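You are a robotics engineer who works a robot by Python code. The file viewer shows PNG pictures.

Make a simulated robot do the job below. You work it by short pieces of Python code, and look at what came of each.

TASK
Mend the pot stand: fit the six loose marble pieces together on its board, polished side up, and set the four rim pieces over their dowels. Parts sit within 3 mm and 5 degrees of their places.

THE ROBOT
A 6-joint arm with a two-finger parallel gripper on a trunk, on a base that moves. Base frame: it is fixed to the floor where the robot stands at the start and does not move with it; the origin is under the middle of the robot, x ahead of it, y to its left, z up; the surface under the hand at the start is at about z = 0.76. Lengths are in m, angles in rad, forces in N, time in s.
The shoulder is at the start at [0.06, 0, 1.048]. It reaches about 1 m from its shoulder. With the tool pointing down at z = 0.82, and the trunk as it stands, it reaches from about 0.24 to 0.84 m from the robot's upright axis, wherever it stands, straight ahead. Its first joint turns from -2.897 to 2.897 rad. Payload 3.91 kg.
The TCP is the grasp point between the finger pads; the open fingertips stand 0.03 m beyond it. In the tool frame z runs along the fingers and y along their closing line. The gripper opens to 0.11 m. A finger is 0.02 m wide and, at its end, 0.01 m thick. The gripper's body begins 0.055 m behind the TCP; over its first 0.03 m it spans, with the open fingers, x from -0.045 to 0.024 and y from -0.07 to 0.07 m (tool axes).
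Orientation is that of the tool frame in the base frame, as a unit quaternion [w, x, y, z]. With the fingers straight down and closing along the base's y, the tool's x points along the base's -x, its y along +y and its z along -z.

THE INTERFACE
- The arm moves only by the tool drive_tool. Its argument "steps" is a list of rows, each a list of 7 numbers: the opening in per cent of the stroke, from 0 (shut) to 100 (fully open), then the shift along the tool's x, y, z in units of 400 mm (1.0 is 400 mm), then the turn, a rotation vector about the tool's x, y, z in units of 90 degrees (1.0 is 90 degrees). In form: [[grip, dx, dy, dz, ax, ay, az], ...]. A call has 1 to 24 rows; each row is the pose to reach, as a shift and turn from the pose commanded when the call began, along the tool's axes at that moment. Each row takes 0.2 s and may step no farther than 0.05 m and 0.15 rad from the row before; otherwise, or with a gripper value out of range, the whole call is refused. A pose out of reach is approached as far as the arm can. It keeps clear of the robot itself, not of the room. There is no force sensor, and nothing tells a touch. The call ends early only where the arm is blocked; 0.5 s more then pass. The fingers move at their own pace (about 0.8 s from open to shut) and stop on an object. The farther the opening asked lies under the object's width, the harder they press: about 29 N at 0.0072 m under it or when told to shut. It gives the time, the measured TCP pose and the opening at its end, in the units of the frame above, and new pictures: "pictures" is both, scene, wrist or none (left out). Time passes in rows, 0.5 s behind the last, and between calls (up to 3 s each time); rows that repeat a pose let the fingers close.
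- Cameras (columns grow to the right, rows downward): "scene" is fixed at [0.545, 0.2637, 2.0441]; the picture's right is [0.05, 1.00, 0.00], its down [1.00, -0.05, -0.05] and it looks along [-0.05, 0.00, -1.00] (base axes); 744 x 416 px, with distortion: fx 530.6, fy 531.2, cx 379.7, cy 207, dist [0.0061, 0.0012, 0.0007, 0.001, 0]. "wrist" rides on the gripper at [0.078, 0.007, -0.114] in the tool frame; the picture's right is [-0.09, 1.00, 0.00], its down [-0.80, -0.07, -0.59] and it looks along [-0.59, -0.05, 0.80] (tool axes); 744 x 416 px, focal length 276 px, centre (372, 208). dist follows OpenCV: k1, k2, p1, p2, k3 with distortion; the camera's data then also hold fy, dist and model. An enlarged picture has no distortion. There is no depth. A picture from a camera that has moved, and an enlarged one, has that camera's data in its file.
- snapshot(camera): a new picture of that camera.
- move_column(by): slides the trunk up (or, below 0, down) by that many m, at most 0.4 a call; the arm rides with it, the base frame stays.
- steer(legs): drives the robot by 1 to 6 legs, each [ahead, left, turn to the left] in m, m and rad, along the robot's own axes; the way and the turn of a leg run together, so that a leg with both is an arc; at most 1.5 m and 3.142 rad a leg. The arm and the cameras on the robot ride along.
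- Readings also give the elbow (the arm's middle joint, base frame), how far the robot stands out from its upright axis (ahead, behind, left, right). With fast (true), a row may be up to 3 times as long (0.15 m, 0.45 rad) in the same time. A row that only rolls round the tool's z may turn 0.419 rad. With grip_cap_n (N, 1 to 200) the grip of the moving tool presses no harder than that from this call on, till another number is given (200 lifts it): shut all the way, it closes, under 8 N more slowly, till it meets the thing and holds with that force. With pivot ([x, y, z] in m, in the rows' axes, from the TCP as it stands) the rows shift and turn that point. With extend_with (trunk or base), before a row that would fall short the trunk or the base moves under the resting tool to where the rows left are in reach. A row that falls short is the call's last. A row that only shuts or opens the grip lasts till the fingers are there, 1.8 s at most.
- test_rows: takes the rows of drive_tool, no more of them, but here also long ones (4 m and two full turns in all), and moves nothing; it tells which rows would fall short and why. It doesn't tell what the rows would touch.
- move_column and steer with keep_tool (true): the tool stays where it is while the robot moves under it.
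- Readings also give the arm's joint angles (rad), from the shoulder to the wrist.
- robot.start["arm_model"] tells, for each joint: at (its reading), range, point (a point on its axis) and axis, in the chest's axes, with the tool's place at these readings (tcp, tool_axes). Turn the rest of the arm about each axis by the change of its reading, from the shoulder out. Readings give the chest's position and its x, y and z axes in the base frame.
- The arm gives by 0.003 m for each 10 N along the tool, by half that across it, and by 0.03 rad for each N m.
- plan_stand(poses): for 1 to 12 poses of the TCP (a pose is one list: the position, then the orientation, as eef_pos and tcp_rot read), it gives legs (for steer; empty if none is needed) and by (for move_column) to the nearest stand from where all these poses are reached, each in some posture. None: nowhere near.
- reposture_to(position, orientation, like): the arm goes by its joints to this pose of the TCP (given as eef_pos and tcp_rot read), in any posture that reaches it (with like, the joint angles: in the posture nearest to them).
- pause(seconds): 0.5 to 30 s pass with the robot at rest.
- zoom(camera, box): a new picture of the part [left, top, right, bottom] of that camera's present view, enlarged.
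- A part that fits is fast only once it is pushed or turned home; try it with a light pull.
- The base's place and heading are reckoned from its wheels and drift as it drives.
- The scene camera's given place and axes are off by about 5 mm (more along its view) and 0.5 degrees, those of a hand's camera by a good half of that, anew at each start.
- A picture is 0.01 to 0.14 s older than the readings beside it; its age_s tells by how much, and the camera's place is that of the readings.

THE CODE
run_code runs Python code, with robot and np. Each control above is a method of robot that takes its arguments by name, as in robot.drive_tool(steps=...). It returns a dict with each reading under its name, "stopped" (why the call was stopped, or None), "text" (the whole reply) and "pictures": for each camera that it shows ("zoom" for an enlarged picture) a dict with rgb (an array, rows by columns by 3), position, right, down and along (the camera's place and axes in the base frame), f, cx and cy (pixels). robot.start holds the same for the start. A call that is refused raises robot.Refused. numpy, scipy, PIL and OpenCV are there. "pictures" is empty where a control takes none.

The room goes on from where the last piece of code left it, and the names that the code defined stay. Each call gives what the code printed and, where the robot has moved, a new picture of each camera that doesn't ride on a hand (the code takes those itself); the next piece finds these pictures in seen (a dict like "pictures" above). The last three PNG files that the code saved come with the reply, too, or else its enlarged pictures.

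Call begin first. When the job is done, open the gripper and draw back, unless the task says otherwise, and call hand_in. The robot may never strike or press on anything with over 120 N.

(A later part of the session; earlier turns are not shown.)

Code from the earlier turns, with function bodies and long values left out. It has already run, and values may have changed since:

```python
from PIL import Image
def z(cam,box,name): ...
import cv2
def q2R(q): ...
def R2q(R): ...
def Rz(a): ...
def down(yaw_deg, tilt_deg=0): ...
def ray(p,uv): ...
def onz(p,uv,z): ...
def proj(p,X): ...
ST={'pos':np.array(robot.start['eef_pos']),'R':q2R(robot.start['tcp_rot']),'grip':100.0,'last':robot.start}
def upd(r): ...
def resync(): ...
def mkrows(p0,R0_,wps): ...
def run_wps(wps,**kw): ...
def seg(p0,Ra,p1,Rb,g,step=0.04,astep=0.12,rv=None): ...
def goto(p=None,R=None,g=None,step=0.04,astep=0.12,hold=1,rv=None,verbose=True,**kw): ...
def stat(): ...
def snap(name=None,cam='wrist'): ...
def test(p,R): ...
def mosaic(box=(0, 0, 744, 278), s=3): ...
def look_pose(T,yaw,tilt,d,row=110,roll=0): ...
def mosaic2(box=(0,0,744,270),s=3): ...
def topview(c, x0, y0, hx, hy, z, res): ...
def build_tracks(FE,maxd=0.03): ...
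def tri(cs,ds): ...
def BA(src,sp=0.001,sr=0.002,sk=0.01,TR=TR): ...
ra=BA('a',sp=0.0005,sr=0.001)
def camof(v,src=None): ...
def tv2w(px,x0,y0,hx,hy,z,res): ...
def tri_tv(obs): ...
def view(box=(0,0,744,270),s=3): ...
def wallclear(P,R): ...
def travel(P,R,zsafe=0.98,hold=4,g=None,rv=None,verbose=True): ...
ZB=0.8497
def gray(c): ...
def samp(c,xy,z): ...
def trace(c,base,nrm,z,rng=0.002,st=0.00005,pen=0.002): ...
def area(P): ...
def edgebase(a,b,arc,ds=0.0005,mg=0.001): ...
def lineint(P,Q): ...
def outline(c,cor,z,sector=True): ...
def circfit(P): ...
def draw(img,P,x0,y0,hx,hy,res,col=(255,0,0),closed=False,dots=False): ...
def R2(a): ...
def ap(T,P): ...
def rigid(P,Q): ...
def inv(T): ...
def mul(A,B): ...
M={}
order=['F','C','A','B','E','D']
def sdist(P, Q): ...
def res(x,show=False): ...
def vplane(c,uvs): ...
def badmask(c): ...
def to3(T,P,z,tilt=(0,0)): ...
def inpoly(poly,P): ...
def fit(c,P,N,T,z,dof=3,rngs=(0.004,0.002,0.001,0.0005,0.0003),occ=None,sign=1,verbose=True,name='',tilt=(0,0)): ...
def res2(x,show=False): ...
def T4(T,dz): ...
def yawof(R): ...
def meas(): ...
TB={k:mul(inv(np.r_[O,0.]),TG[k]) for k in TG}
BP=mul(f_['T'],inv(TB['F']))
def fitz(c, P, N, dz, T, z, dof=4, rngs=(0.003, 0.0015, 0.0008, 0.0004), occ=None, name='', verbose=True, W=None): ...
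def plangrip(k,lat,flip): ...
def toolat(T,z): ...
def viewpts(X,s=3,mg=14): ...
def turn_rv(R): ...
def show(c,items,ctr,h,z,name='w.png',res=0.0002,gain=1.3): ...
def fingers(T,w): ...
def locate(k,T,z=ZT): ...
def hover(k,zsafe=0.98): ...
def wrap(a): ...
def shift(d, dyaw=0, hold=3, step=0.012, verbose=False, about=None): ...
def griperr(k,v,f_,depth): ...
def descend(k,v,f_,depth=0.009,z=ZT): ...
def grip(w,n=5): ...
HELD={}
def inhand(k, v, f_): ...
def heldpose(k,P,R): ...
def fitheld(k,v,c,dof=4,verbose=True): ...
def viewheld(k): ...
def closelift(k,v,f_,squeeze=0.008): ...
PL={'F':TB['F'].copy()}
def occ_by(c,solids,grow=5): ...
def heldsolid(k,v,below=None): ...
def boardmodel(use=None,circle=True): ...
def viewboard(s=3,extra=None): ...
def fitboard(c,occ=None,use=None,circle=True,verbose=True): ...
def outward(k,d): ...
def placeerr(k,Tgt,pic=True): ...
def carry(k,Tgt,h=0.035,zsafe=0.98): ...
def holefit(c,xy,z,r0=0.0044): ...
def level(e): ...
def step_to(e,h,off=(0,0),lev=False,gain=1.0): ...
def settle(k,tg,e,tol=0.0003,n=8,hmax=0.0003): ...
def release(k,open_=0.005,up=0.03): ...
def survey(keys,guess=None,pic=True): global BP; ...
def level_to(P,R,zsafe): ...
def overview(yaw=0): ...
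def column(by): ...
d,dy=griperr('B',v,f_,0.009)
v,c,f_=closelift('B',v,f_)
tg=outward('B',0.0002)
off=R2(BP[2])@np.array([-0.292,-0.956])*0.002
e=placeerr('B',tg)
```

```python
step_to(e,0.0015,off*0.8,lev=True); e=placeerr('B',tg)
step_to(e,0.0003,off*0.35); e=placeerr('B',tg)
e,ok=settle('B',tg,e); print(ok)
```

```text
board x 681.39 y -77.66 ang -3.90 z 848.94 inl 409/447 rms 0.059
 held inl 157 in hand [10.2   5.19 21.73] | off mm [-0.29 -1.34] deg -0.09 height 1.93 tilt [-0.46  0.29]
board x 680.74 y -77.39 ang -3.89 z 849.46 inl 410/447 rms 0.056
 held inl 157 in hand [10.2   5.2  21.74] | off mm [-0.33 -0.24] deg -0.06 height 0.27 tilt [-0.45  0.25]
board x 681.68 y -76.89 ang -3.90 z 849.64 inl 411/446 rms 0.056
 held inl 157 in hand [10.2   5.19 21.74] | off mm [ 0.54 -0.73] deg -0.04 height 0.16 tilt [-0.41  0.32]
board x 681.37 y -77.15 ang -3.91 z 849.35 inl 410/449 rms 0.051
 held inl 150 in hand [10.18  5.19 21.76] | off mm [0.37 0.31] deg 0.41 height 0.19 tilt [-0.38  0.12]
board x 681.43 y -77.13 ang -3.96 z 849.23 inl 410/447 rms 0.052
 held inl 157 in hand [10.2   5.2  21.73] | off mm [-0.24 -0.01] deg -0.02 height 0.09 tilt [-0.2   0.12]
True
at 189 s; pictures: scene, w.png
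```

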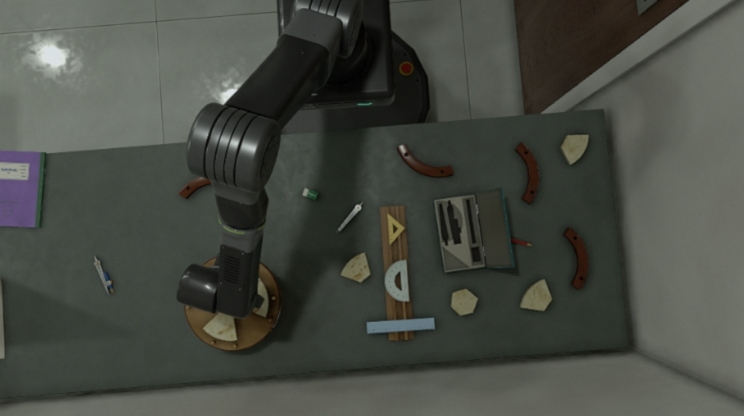

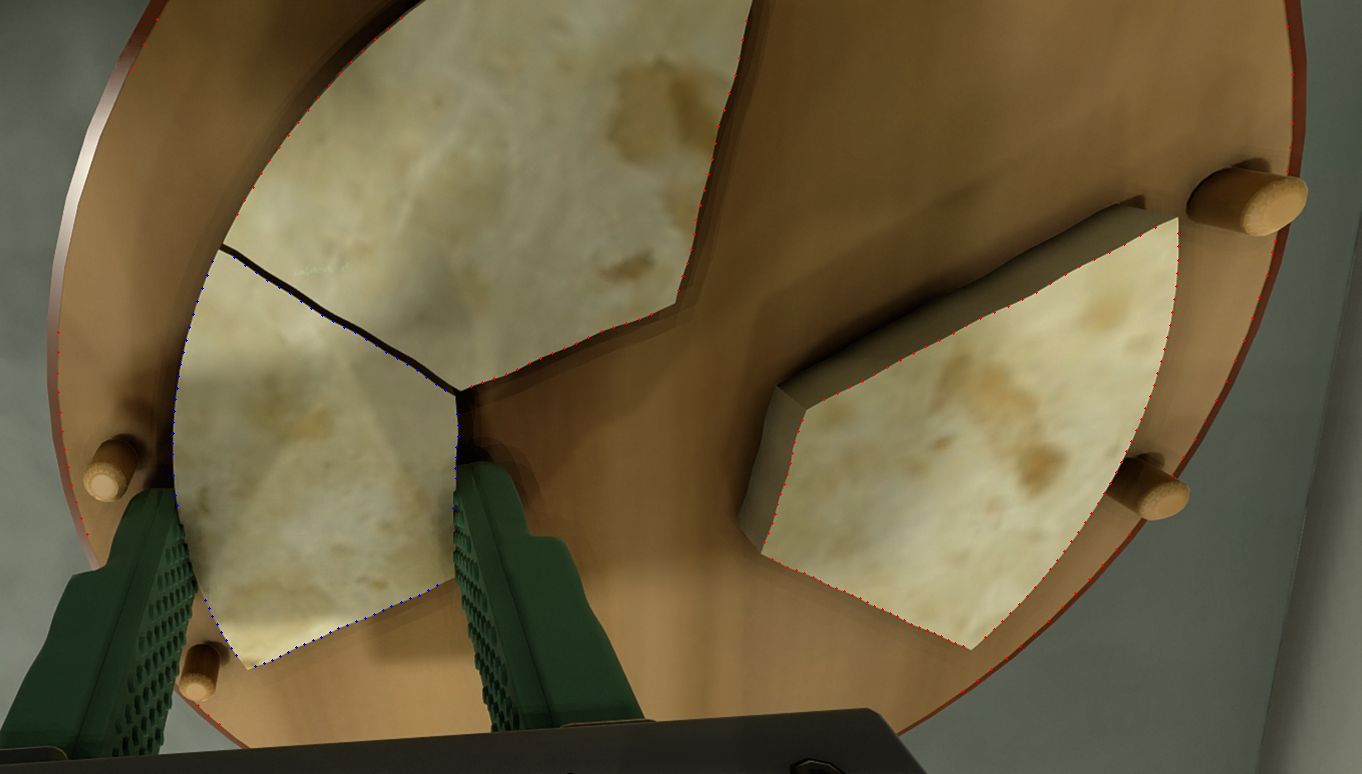

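```python
release('B')
overview(-100); v,c,fb=survey(['A','B']); Image.open('w.png').save('s.png')
plangrip('D',0.0,True)
v,c,f_=hover('D',zsafe=0.98)
```

```text
width 0.0549
wall 0.116
at [ 0.6676 -0.1017  1.0054] err mm [ 0.6 -1.6  1.9] deg [-0.17  0.23 -0.07] w 0.1099 q [0.44 0.84 0.   1.02 0.13 1.32 1.28] t 195.1
board x 681.21 y -77.79 ang -3.83 z 849.07 inl 441/479 rms 0.049
A off mm [0.1 0.3] deg 0.26 inl 151 arc out [0.41 0.3  0.12] dz 0.78 tilt [ 0.53 -1.66]
B off mm [-0.5   0.09] deg -0.03 inl 197 arc out [0.36 0.49 0.5 ] dz 0.11 tilt [ 0.1  -0.28]
D n -72.8 w 57.6 pick yaw -38 place yaw 13 dowel lat [-17.2] inner corners [ 10.6 -20.4] com -6.6
wall 0.046
at [0.7267 0.6241 0.8318] err mm [ 0.8 -4.3  1.8] deg [0.   0.36 0.1 ] w 0.0779 q [-0.71  1.34  0.    0.54  0.    1.26  1.37] t 203.7
D x 724.05 y 637.10 ang -130.83 z 771.62 tilt [0. 0.] inl 213/213/213 rms 0.022
at 204 s; pictures: scene, s.png, w.png
```

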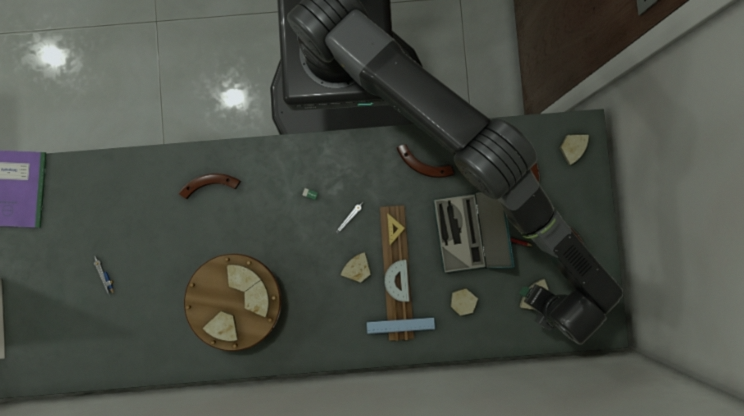

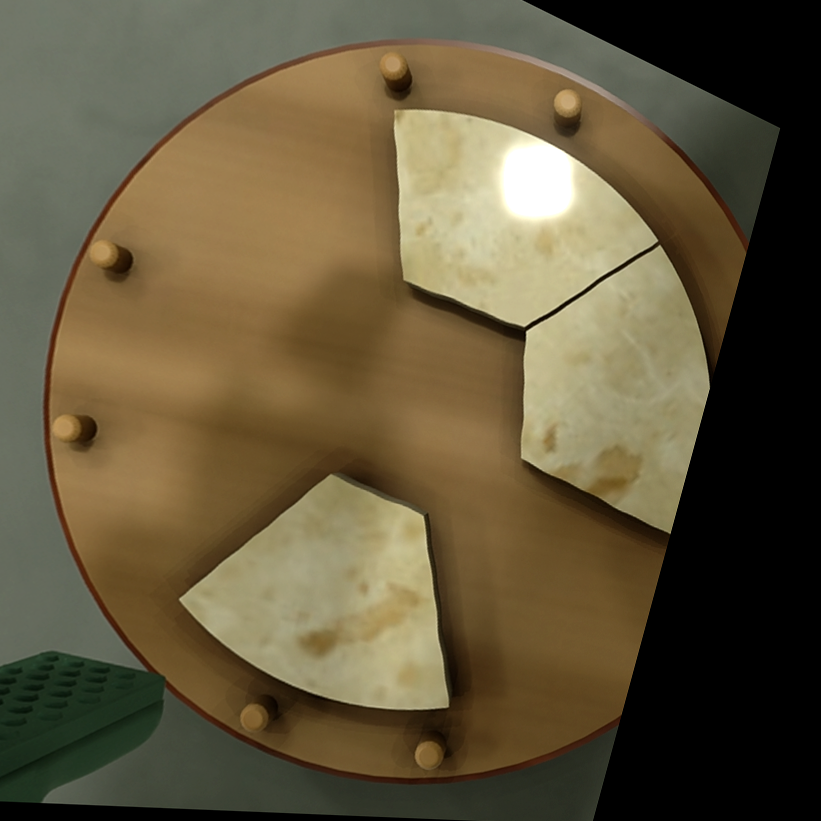

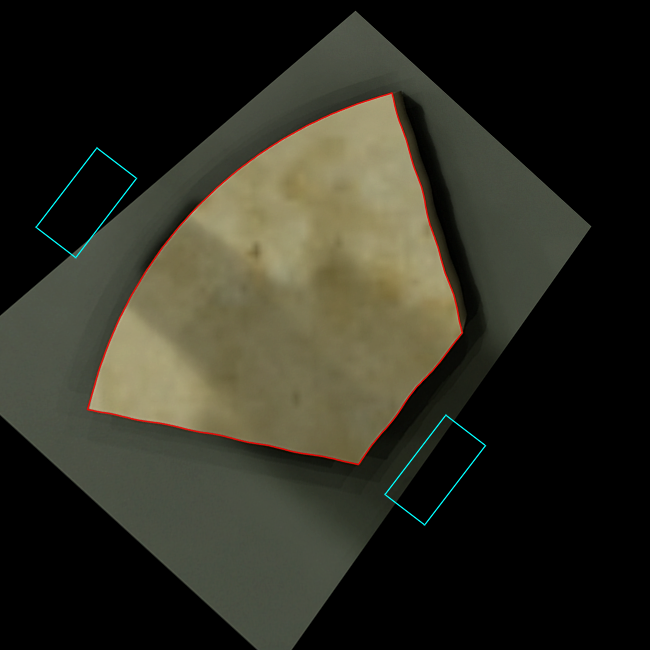

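```python
plangrip('D',-0.0012,True)
v,c,f_=descend('D',v,f_)
d,dy=griperr('D',v,f_,0.009); assert np.abs(d).max()<0.0015
v,c,f_=closelift('D',v,f_)
```

```text
D n -73.5 w 57.6 pick yaw -38 place yaw 13 dowel lat [-14.8] inner corners [ 12.1 -18.9] com -4.7
to go mm [ -2.49   4.94 -39.37] yaw -0.75 lean [-0.26 -0.02]
D x 723.44 y 638.17 ang -130.73 z 771.75 tilt [0. 0.] inl 194/194/213 rms 0.019
to go mm [ 0.1  -2.2  -1.83] yaw 0.3 lean [ 0.11 -0.28]
D x 724.30 y 638.77 ang -130.86 z 771.45 tilt [0. 0.] inl 203/203/213 rms 0.021
to go mm [-0.    0.51 -0.19] yaw -0.19 lean [ 0.1  -0.24]
at [0.7237 0.6307 0.7935] err mm [ 0.2 -0.4  1.7] deg [-0.25 -0.03 -0.07] w 0.0779 q [-0.72  1.4   0.    0.53 -0.    1.22  1.39] t 206.0
to go mm [-0.    0.51 -0.19] yaw -0.19 lean [ 0.1  -0.24]
width 0.0608
width 0.0563
D held x 723.23 y 637.97 ang -130.51 z 770.91 tilt [ 0.11 -0.  ] inl 155/155/213 rms 0.015
in hand [ 5.22  5.98 21.13] lean [ 0.07 -0.38]
D held x 723.07 y 637.37 ang -130.55 z 796.02 tilt [0.04 0.07] inl 160/160/213 rms 0.015
in hand [ 5.22  5.99 21.1 ] lean [-0.02 -0.31] w 0.0563
at 211 s; pictures: scene, w.png
```

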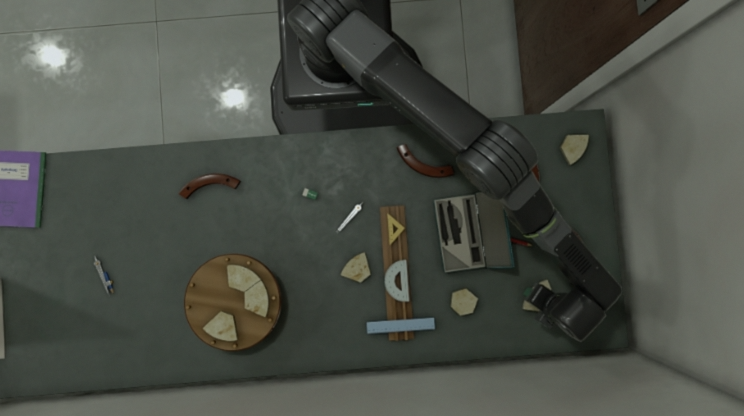

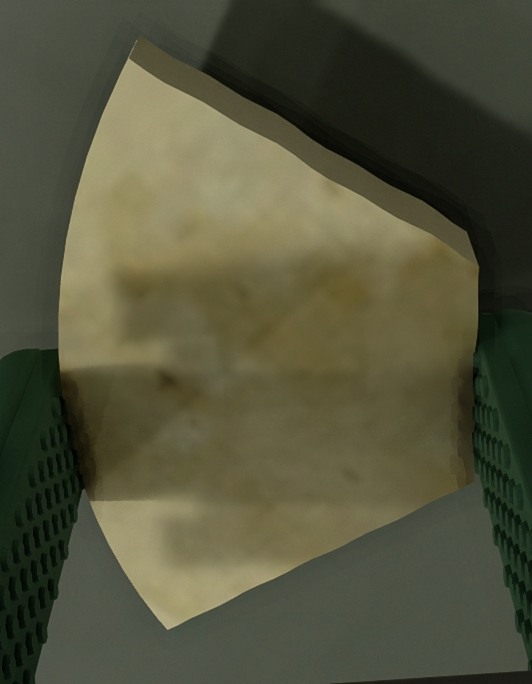

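```python
tg=outward('D',0.0002)
carry('D',tg,zsafe=0.98)
e=placeerr('D',tg)
def outv(k): return R2(BP[2])@(TB[k][:2]/np.linalg.norm(TB[k][:2]))
off=outv('D')*0.002
step_to(e,0.015,off,lev=True); e=placeerr('D',tg)
```

```text
wall 0.087
at [ 0.6899 -0.1326  0.9071] err mm [-2.3 -1.2  1.3] deg [-0.13  0.1  -0.19] w 0.0563 q [ 0.42  1.02  0.    1.   -0.    1.12 -0.63] t 219.4
board x 680.45 y -77.10 ang -3.83 z 848.70 inl 564/581 rms 0.049
 held inl 162 in hand [ 5.15  5.99 21.14] | off mm [-0.64 -1.76] deg -0.14 height 37.19 tilt [-0.19  0.23]
board x 680.17 y -77.25 ang -3.90 z 849.58 inl 527/536 rms 0.046
 held inl 161 in hand [ 5.17  5.98 21.09] | off mm [ 1.8  -1.68] deg -0.12 height 15.07 tilt [-0.21  0.19]
at 221 s; pictures: scene, w.png
```

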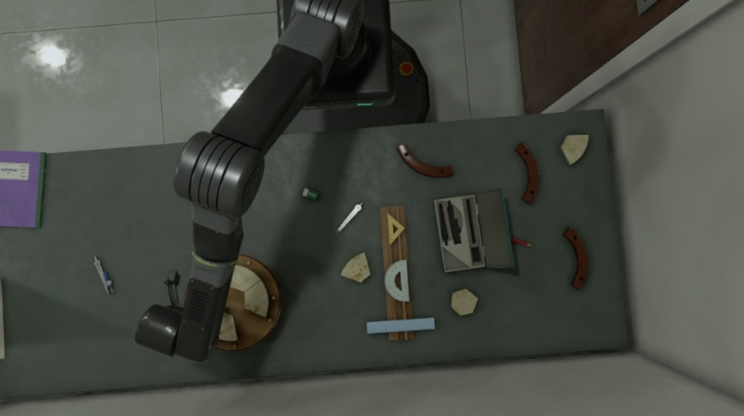

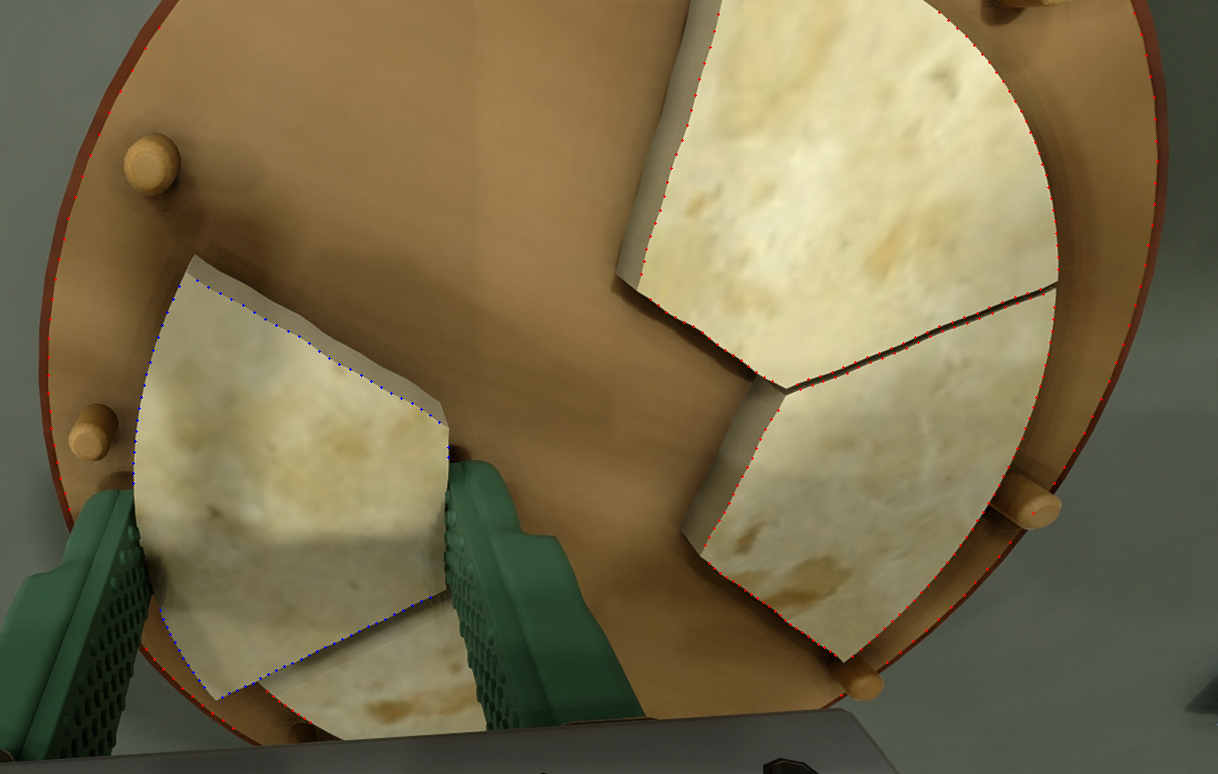

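```python
def gaps(k,T):
    out={}
    if k=='H':
        for i,a in enumerate(order):
            if a in PL: out[a]=sdist(ap(T,M['H']['E'][i][3:-3]),ap(PL[a],M[a]['E'][2])).min()
    else:
        i=order.index(k); a,b=order[i-1],order[(i+1)%6]
        if a in PL: out[a]=sdist(ap(T,M[k]['E'][3][8:-8]),ap(PL[a],M[a]['E'][1])).min()
        if b in PL: out[b]=sdist(ap(T,M[k]['E'][1][8:-8]),ap(PL[b],M[b]['E'][3])).min()
    print('  gaps',{a:round(float(g)*1e3,2) for a,g in out.items()}); return min(out.values())
off=outv('D')*0.0025
for i in range(4):
    step_to(e,0.0135,off,gain=0.8); e=placeerr('D',tg)
    if gaps('D',e['cur'])>0.0013: break
step_to(e,0.0095,off,gain=0.5); e=placeerr('D',tg); gaps('D',e['cur'])
assert e['h']<0.011
step_to(e,0.0015,off*0.6,gain=0.7); e=placeerr('D',tg); gaps('D',e['cur'])
```

```text
board x 681.02 y -77.30 ang -3.85 z 849.60 inl 530/539 rms 0.048
 held inl 160 in hand [ 5.17  5.99 21.09] | off mm [ 0.15 -2.99] deg 0.38 height 14.14 tilt [0.23 0.25]
  gaps {'F': 2.33}
board x 680.89 y -78.08 ang -3.90 z 849.61 inl 527/533 rms 0.050
 held inl 161 in hand [ 5.18  5.98 21.08] | off mm [ 0.15 -2.68] deg 0.42 height 9.49 tilt [0.21 0.19]
  gaps {'F': 2.1}
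board x 681.34 y -77.08 ang -3.88 z 849.82 inl 504/510 rms 0.054
 held inl 163 in hand [ 5.2  6.  21. ] | off mm [-1.15 -1.25] deg -0.11 height 1.32 tilt [0.22 0.28]
  gaps {'F': 2.4}
at 224 s; pictures: scene, w.png
```

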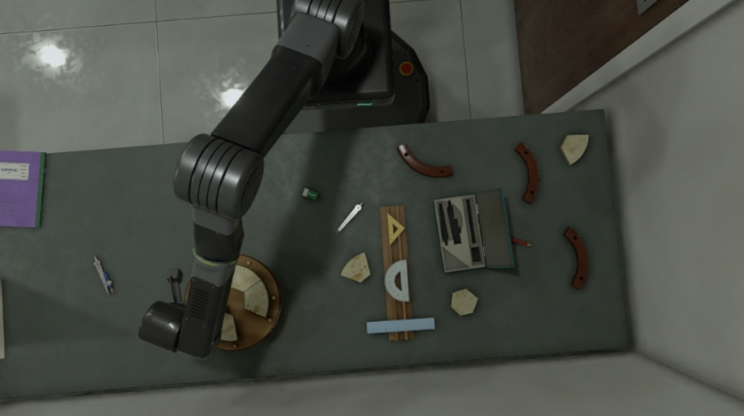

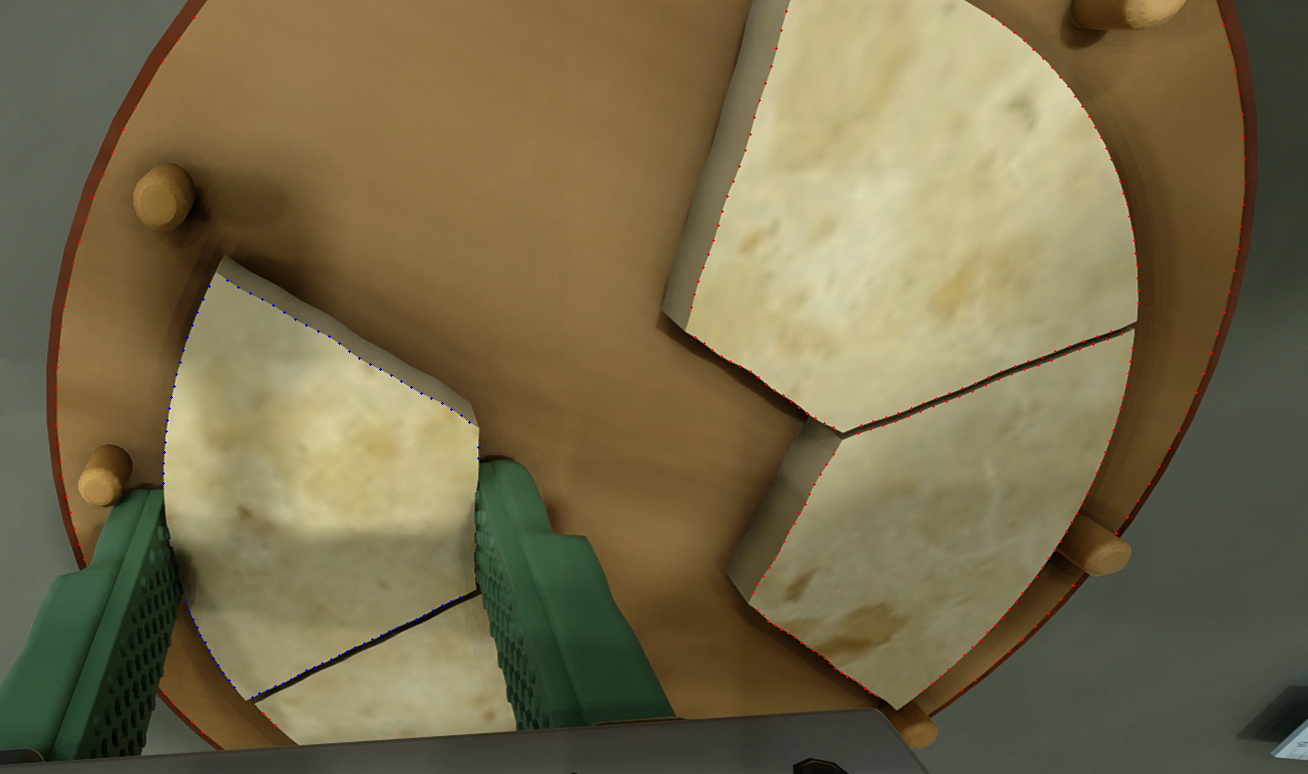

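```python
e,ok=settle('D',tg,e,n=10); print(ok); gaps('D',e['cur'])
```

```text
board x 681.12 y -77.20 ang -3.90 z 849.52 inl 499/504 rms 0.049
 held inl 163 in hand [ 5.18  5.98 21.06] | off mm [ 0.27 -0.42] deg -0.07 height -0.01 tilt [0.07 0.12]
board x 681.22 y -77.79 ang -3.89 z 849.61 inl 498/503 rms 0.049
 held inl 162 in hand [ 5.14  5.95 21.2 ] | off mm [0.16 0.3 ] deg -0.08 height -0.22 tilt [0.09 0.09]
board x 680.96 y -77.65 ang -4.01 z 849.69 inl 496/502 rms 0.049
 held inl 158 in hand [ 5.1   5.9  21.39] | off mm [ 1.17 -0.25] deg -0.15 height -0.24 tilt [0.06 0.23]
board x 680.68 y -76.79 ang -3.86 z 848.85 inl 498/504 rms 0.050
 held inl 163 in hand [ 5.17  5.99 21.06] | off mm [-0.51 -0.14] deg -0.06 height 0.07 tilt [0.16 0.23]
board x 680.69 y -76.80 ang -3.86 z 848.86 inl 497/503 rms 0.050
 held inl 163 in hand [ 5.17  5.98 21.06] | off mm [-0.52 -0.15] deg -0.07 height 0.05 tilt [0.16 0.23]
board x 680.59 y -76.72 ang -3.77 z 849.01 inl 489/500 rms 0.055
 held inl 163 in hand [ 5.17  5.98 21.07] | off mm [-0.17 -0.3 ] deg 0.22 height -0.20 tilt [0.07 0.14]
board x 680.41 y -77.23 ang -3.81 z 848.83 inl 492/500 rms 0.050
 held inl 163 in hand [ 5.15  5.96 21.14] | off mm [-0.14  0.23] deg 0.25 height -0.23 tilt [0.09 0.09]
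True
  gaps {'F': 0.49}
at 230 s; pictures: scene, w.png
```

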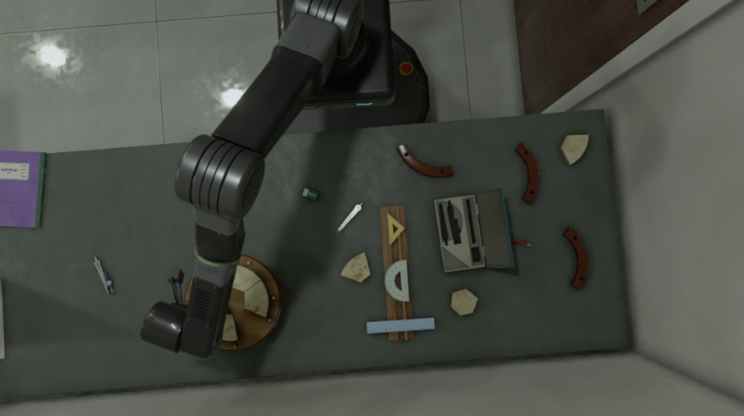

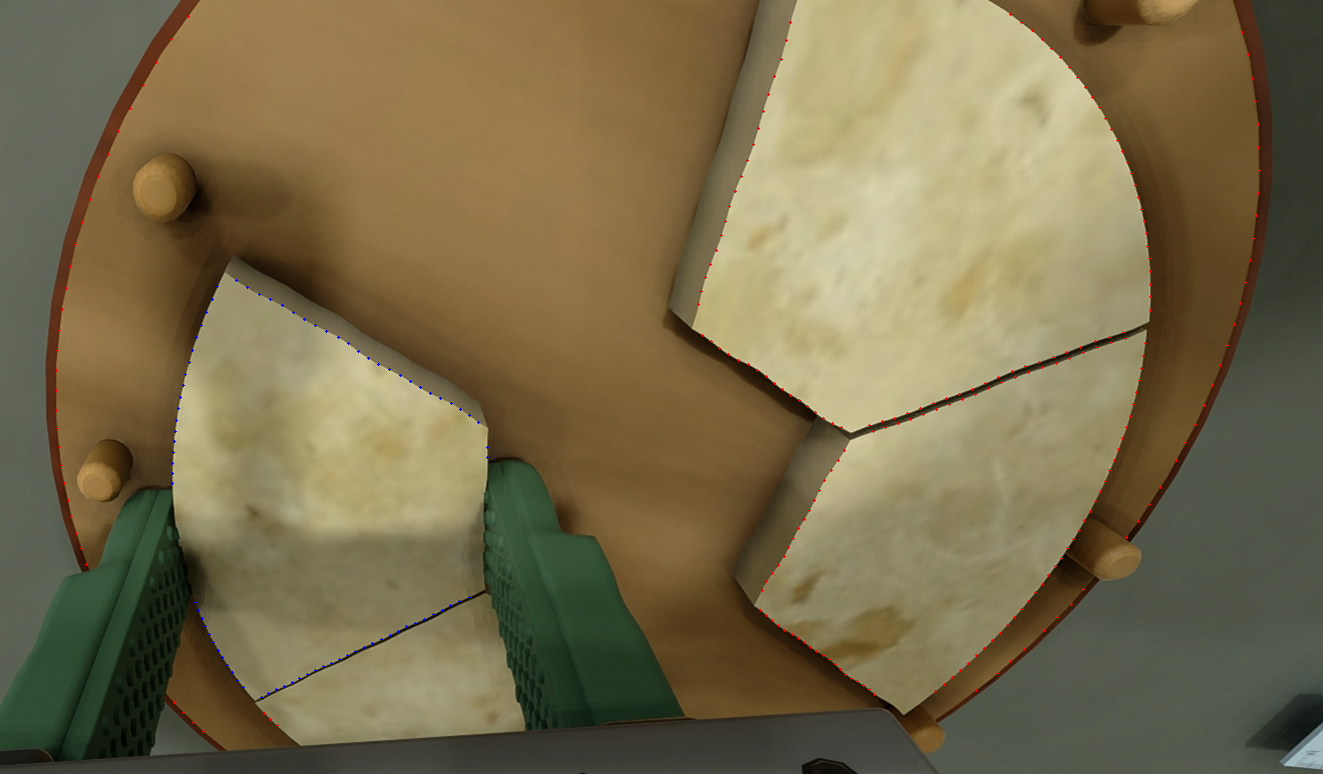

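```python
release('D')
def overview(yaw=0):
    ST['grip']=100.; d=np.array([np.cos(np.radians(yaw)),np.sin(np.radians(yaw))])
    P,R=look_pose(np.r_[BP[:2]-0.015*d,0.85],yaw,6,0.30,108); print('wall',wallclear(P,R)); level_to(P,R,0.95)
overview(10); v,c,fb=survey(['A','B','D']); Image.open('w.png').save('s.png')
v,c,f_=hover('C',zsafe=0.95)
```

```text
width 0.0613
wall 0.085
at [ 0.6769 -0.0779  1.0253] err mm [-0.1 -0.6  1.9] deg [-0.25 -0.38  0.01] w 0.1103 q [ 0.33  0.84  0.    1.01 -0.05  1.38 -0.49] t 236.7
board x 681.50 y -77.95 ang -3.87 z 849.36 inl 531/551 rms 0.065
A off mm [-0.01  0.22] deg 0.19 inl 200 arc out [0.26 0.24 0.15] dz -0.17 tilt [ 0.44 -0.27]
B off mm [-0.57  0.07] deg -0.04 inl 197 arc out [0.39 0.55 0.57] dz -0.08 tilt [0.41 0.08]
D off mm [-0.3  0.3] deg -0.24 inl 209 arc out [-0.26 -0.34 -0.21] dz -0.51 tilt [-0.16 -0.83]
wall 0.158
at [0.627  0.2086 0.831 ] err mm [ 0.  -0.3  1. ] deg [-0.25  0.26  0.12] w 0.0761 q [-0.16  0.91  0.    1.56 -0.    0.67 -2.02] t 244.0
C x 633.14 y 211.23 ang -141.79 z 771.32 tilt [0. 0.] inl 194/198/199 rms 0.024
at 244 s; pictures: scene, s.png, w.png
```

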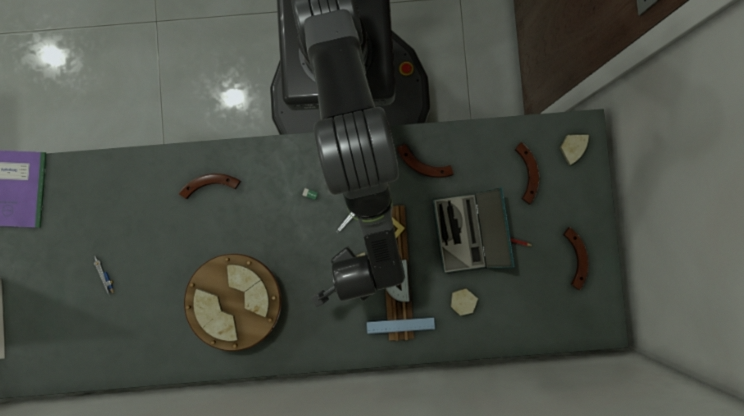

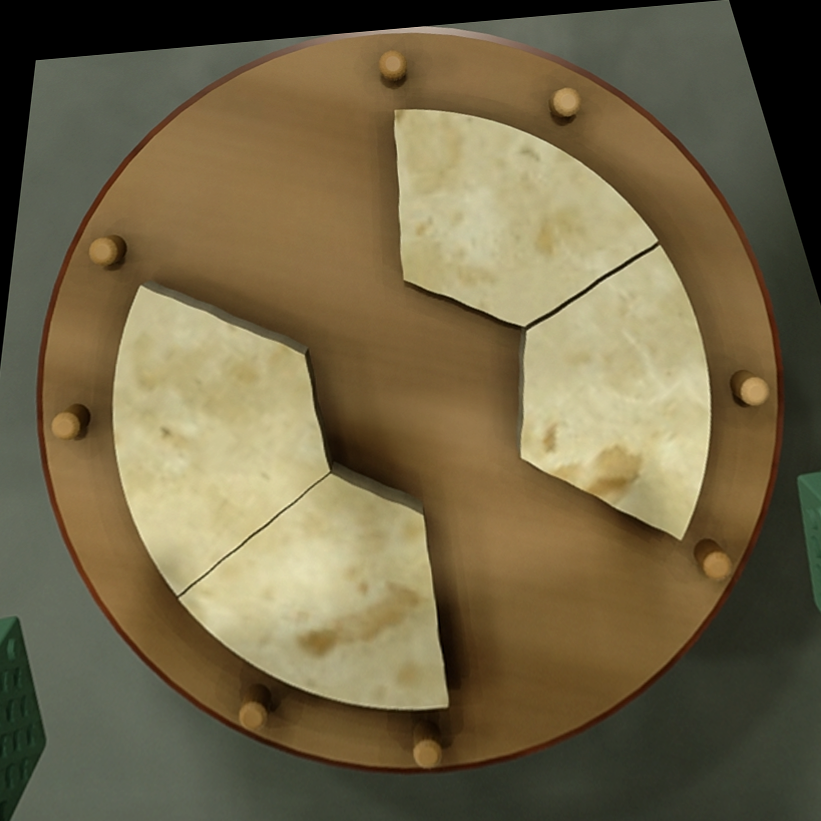

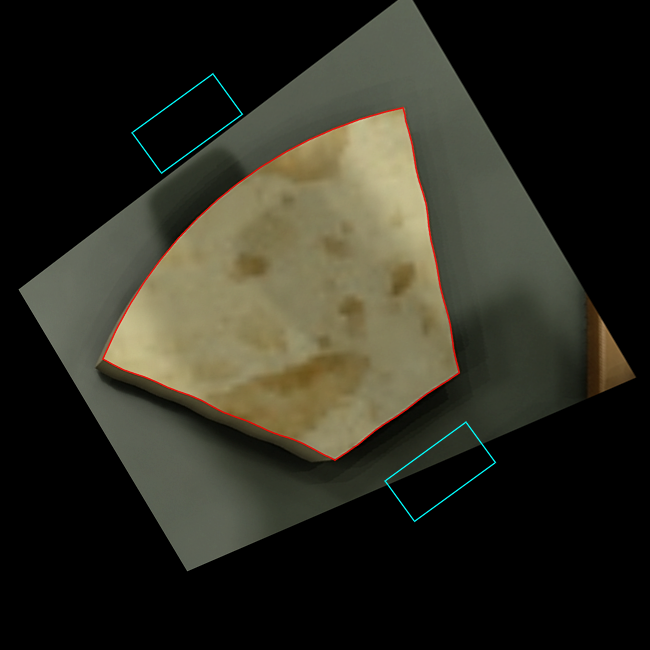

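```python
Xb=ra[2]; m=(Xb[:,1]>0.22)&(Xb[:,1]<0.4)&(Xb[:,0]>0.46); print('rack z',np.percentile(Xb[m,2],[5,50,95,100]).round(3))
assert Xb[m,2].max()<0.825
v,c,f_=descend('C',v,f_)
d,dy=griperr('C',v,f_,0.009); assert np.abs(d).max()<0.0015
v,c,f_=closelift('C',v,f_)
```

```text
rack z [0.769 0.774 0.775 0.817]
to go mm [  0.68   0.43 -38.51] yaw -0.11 lean [-0.32 -0.22]
C x 632.80 y 210.56 ang -141.85 z 772.24 tilt [0. 0.] inl 185/191/199 rms 0.023
to go mm [ 1.28  1.75 -4.3 ] yaw -0.09 lean [-0.29 -0.19]
C x 632.19 y 211.04 ang -141.86 z 771.05 tilt [0. 0.] inl 176/181/199 rms 0.025
to go mm [-0.19  0.04  0.41] yaw -0.11 lean [-0.3  -0.19]
at [0.6274 0.209  0.7923] err mm [-1.6 -2.   2.1] deg [-0.25  0.26  0.32] w 0.0761 q [-0.17  1.    0.    1.55 -0.    0.6  -2.02] t 246.2
to go mm [-0.19  0.04  0.41] yaw -0.11 lean [-0.3  -0.19]
width 0.0591
width 0.055
C held x 631.84 y 211.68 ang -141.99 z 771.06 tilt [-0.04  0.23] inl 139/146/199 rms 0.022
in hand [ 0.48 -5.15 20.27] lean [0.37 0.17]
C held x 632.38 y 212.03 ang -142.03 z 794.96 tilt [-0.18  0.52] inl 119/135/199 rms 0.034
in hand [ 0.4  -5.09 20.52] lean [0.68 0.37] w 0.055
at 251 s; pictures: scene, w.png
```

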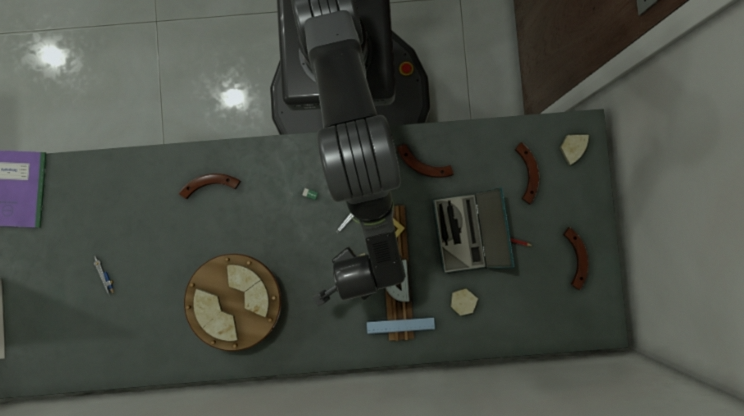

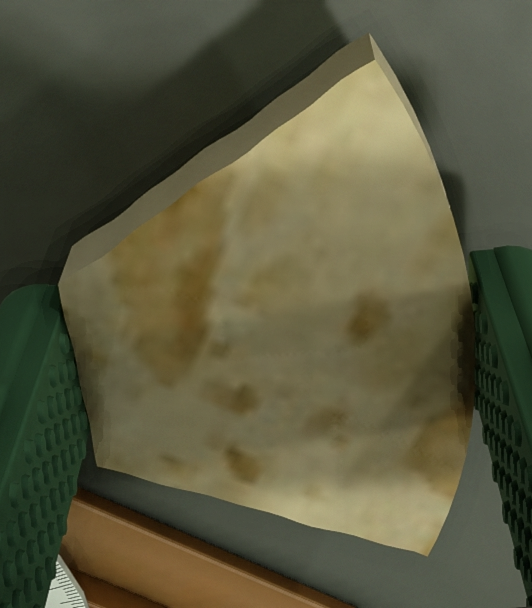

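```python
def insert(k,tg,o=0.003):
    e=placeerr(k,tg); off=outv(k)*o
    step_to(e,0.015,off,lev=True); e=placeerr(k,tg)
    for i in range(5):
        if gaps(k,e['cur'])>0.0014 and e['h']<0.016: break
        step_to(e,0.0138,off,gain=0.8); e=placeerr(k,tg)
    else: raise RuntimeError('no gap')
    step_to(e,0.0095,off,gain=0.5); e=placeerr(k,tg); gaps(k,e['cur'])
    assert e['h']<0.011
    step_to(e,0.0015,off*0.6,gain=0.7); e=placeerr(k,tg); gaps(k,e['cur'])
    return e
tg=outward('C',0.0004)
carry('C',tg,zsafe=0.94)
e=insert('C',tg)
```

```text
wall 0.054
at [ 0.7247 -0.0458  0.9082] err mm [-2.1 -0.9  3. ] deg [ 0.16  0.04 -0.02] w 0.055 q [0.28 1.   0.   1.02 0.   1.11 0.74] t 260.4
board x 680.61 y -77.44 ang -3.88 z 848.97 inl 657/697 rms 0.065
 held inl 94 in hand [ 0.36 -5.11 20.59] | off mm [-0.07 -1.8 ] deg 0.03 height 39.14 tilt [ 0.1  -0.58]
board x 680.11 y -77.35 ang -3.88 z 848.73 inl 523/562 rms 0.058
 held inl 136 in hand [ 0.41 -5.08 20.53] | off mm [2.53 2.75] deg 0.02 height 13.49 tilt [0.   0.04]
  gaps {'F': 2.72, 'A': 1.83}
board x 681.14 y -77.62 ang -3.87 z 848.78 inl 483/530 rms 0.069
 held inl 140 in hand [ 0.42 -5.09 20.53] | off mm [2.55 2.43] deg 0.01 height 8.86 tilt [-0.   -0.02]
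  gaps {'F': 2.4, 'A': 2.01}
board x 680.29 y -76.83 ang -3.87 z 850.27 inl 426/475 rms 0.076
 held inl 106 in hand [ 0.5  -5.11 20.35] | off mm [1.29 1.3 ] deg -0.00 height 1.37 tilt [-0.05 -0.02]
  gaps {'F': 1.67, 'A': 1.44}
at 264 s; pictures: scene, w.png
```

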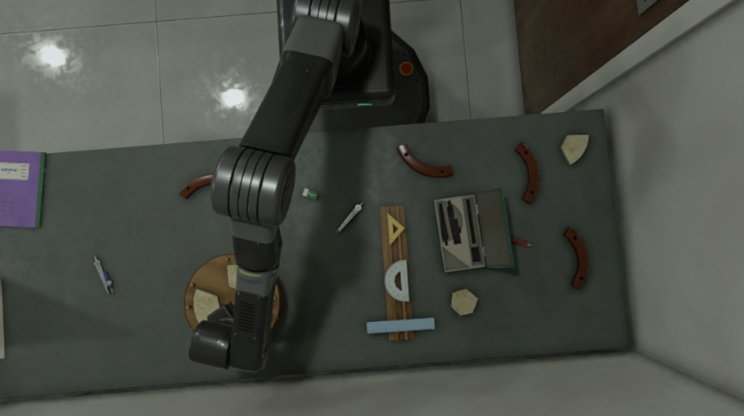

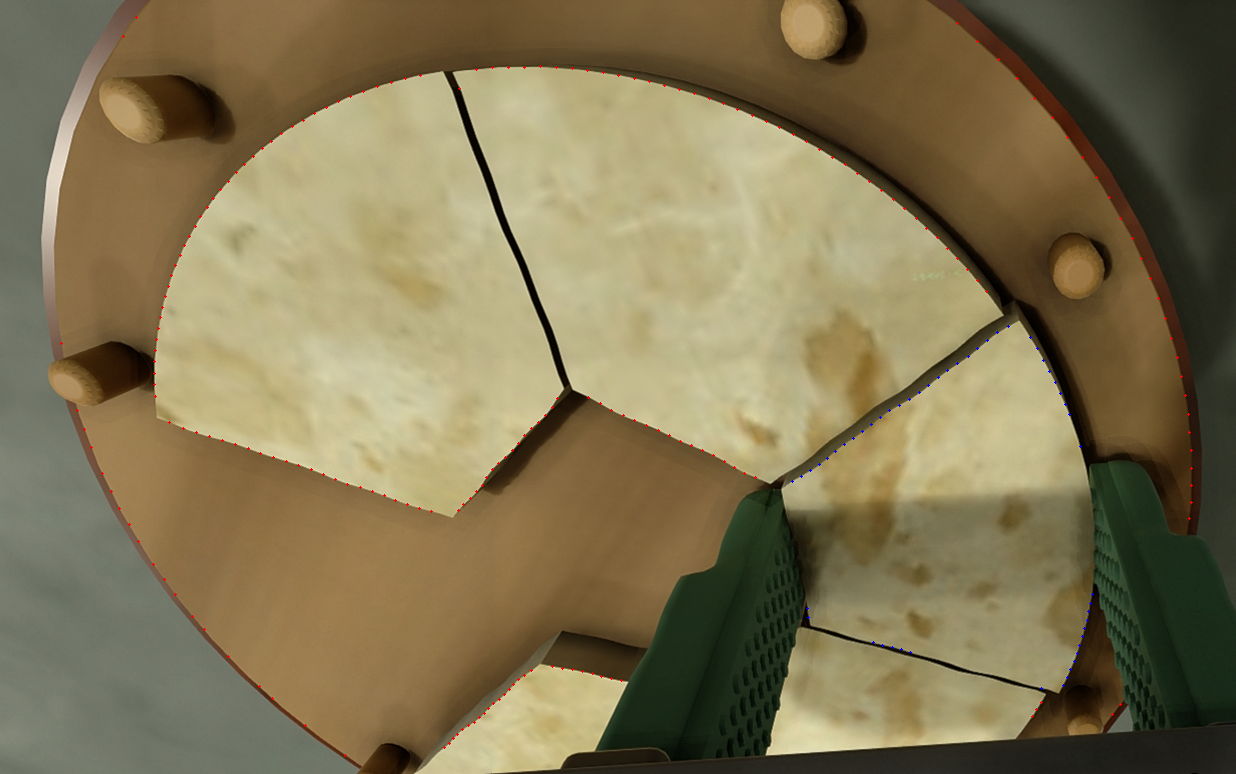

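```python
HELD['C'][:3,3]=np.array([0.42,-5.09,20.53])*1e-3
def placeerr(k,Tgt,pic=True,dof=None):
    T,z_,tl=heldpose(k,ST['mpos'],ST['mR']); v,c=viewboard(extra=to3(T,M[k]['poly'],z_))
    low=z_<ZB+0.008
    T,z_,tl=heldpose(k,v['apos'],v['aR'])
    fh=fit(c,M[k]['P'],M[k]['N'],T,z_,dof or (3 if low else 4),rngs=(0.0004,0.0003) if low else (0.0015,0.001,0.0005,0.0003),tilt=tl,verbose=False)
    Hn=inhand(k,v,fh)
    if not low: HELD[k]=Hn
    fb=fitboard(c,occ_by(c,heldsolid(k,v,ZB-0.012)))
    assert fb['n']>0.6*fb['nv'] and fb['n']>80,'board not found'
    assert fh['n']>60,'piece not found'
    cur=mul(inv(fb['T']),fh['T']); A=mul(mul(fb['T'],Tgt),inv(fh['T'])); d=ap(A,v['apos'][:2])-v['apos'][:2]; h=fh['z']-fb['z']
    print(' held inl',fh['n'],'in hand',(Hn[:3,3]*1e3).round(2),'| off mm',((cur[:2]-Tgt[:2])*1e3).round(2),'deg %.2f height %.2f'%(np.degrees(wrap(cur[2]-Tgt[2])),h*1e3),'tilt',np.degrees(fh['tilt']).round(2))
    if pic:
        im=np.clip(c['rgb']*1.3,0,255).astype(np.uint8)
        for X,col in [(fb['Y'],(255,0,0)),(fh['Y'],(0,0,255))]:
            for q in proj(c,X)[::2]: cv2.circle(im,(int(q[0]),int(q[1])),1,col,-1)
        Image.fromarray(im).save('w.png')
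    return dict(d=d,dy=wrap(A[2]),h=h,cur=cur,v=v,c=c,fb=fb,fh=fh)
e=placeerr('C',tg)
e,ok=settle('C',tg,e,n=10); print(ok); gaps('C',e['cur'])
```

```text
board x 680.29 y -76.83 ang -3.87 z 850.27 inl 430/479 rms 0.077
 held inl 102 in hand [ 0.42 -5.1  20.53] | off mm [1.34 1.25] deg 0.06 height 1.19 tilt [-0.05 -0.02]
board x 681.74 y -77.60 ang -3.88 z 849.33 inl 435/472 rms 0.066
 held inl 103 in hand [ 0.41 -5.1  20.53] | off mm [0.22 0.37] deg 0.08 height -0.33 tilt [-0.   -0.03]
board x 681.27 y -77.67 ang -3.84 z 849.60 inl 444/476 rms 0.066
 held inl 139 in hand [ 0.5  -5.04 20.53] | off mm [ 1.09 -0.16] deg 0.03 height 0.30 tilt [-0.    0.01]
board x 680.73 y -76.90 ang -3.77 z 849.34 inl 420/482 rms 0.075
 held inl 141 in hand [ 0.44 -5.08 20.53] | off mm [-0.08 -0.52] deg 0.02 height -0.25 tilt [-0.05 -0.04]
board x 680.68 y -76.87 ang -3.76 z 849.33 inl 417/471 rms 0.075
 held inl 102 in hand [ 0.42 -5.1  20.53] | off mm [-0.17 -0.17] deg 0.07 height -0.38 tilt [-0.05 -0.05]
True
  gaps {'F': 0.66, 'A': 0.82}
at 268 s; pictures: scene, w.png
```

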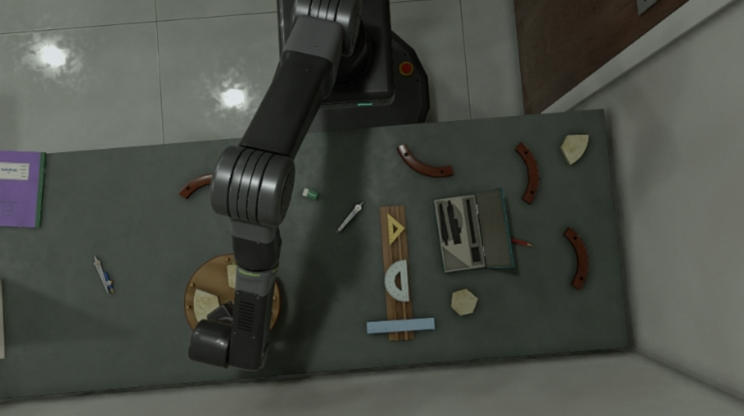

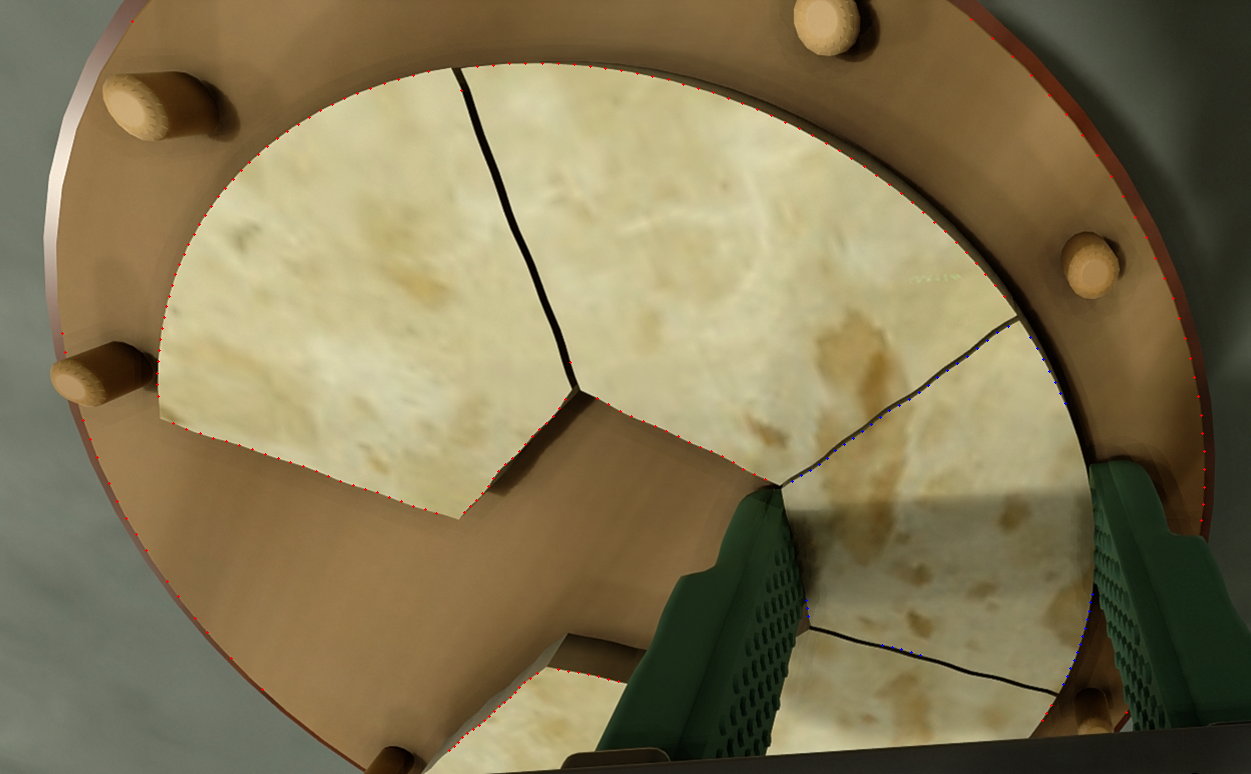

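```python
release('C')
overview(-10); v,c,fb=survey(['A','B','D','C']); Image.open('w.png').save('s.png')
level_to(np.array([0.45,0.40,1.0]),down(50),1.0)
level_to(np.array([0.28,0.66,0.98]),down(100),0.98)
O2=view(s=2); Image.fromarray(np.clip(O2['rgb']*1.3,0,255).astype(np.uint8)).save('w.png')
```

```text
width 0.0603
wall 0.084
at [ 0.6787 -0.0787  1.0257] err mm [ 1.  -2.6  2.3] deg [ 0.19  0.31 -0.  ] w 0.11 q [ 0.35  0.85  0.    0.97 -0.02  1.43 -0.16] t 274.7
board x 680.88 y -77.50 ang -3.77 z 849.02 inl 524/550 rms 0.062
A off mm [0.03 0.28] deg 0.23 inl 200 arc out [0.35 0.29 0.16] dz -0.46 tilt [-0.19  0.59]
B off mm [-0.49  0.11] deg -0.06 inl 197 arc out [0.35 0.48 0.49] dz 0.14 tilt [0.13 0.11]
D off mm [-0.26  0.3 ] deg -0.23 inl 213 arc out [-0.27 -0.33 -0.2 ] dz -0.68 tilt [-0.19 -0.75]
C off mm [0.04 0.35] deg 0.03 inl 199 arc out [0.11 0.24 0.34] dz -0.21 tilt [-0.14  0.13]
at [0.4505 0.3976 1.0019] err mm [ 0.5 -2.4  1.9] deg [-0.31 -0.15 -0.1 ] w 0.11 q [-0.74  0.39  0.    1.82 -0.01  0.92 -0.12] t 280.2
at [0.2804 0.6585 0.979 ] err mm [ 0.4 -1.5 -1. ] deg [-0.38 -0.28 -0.02] w 0.11 q [-1.39  0.63  0.    1.52 -0.    1.   -0.35] t 283.1
at 283 s; pictures: scene, s.png, w.png
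```

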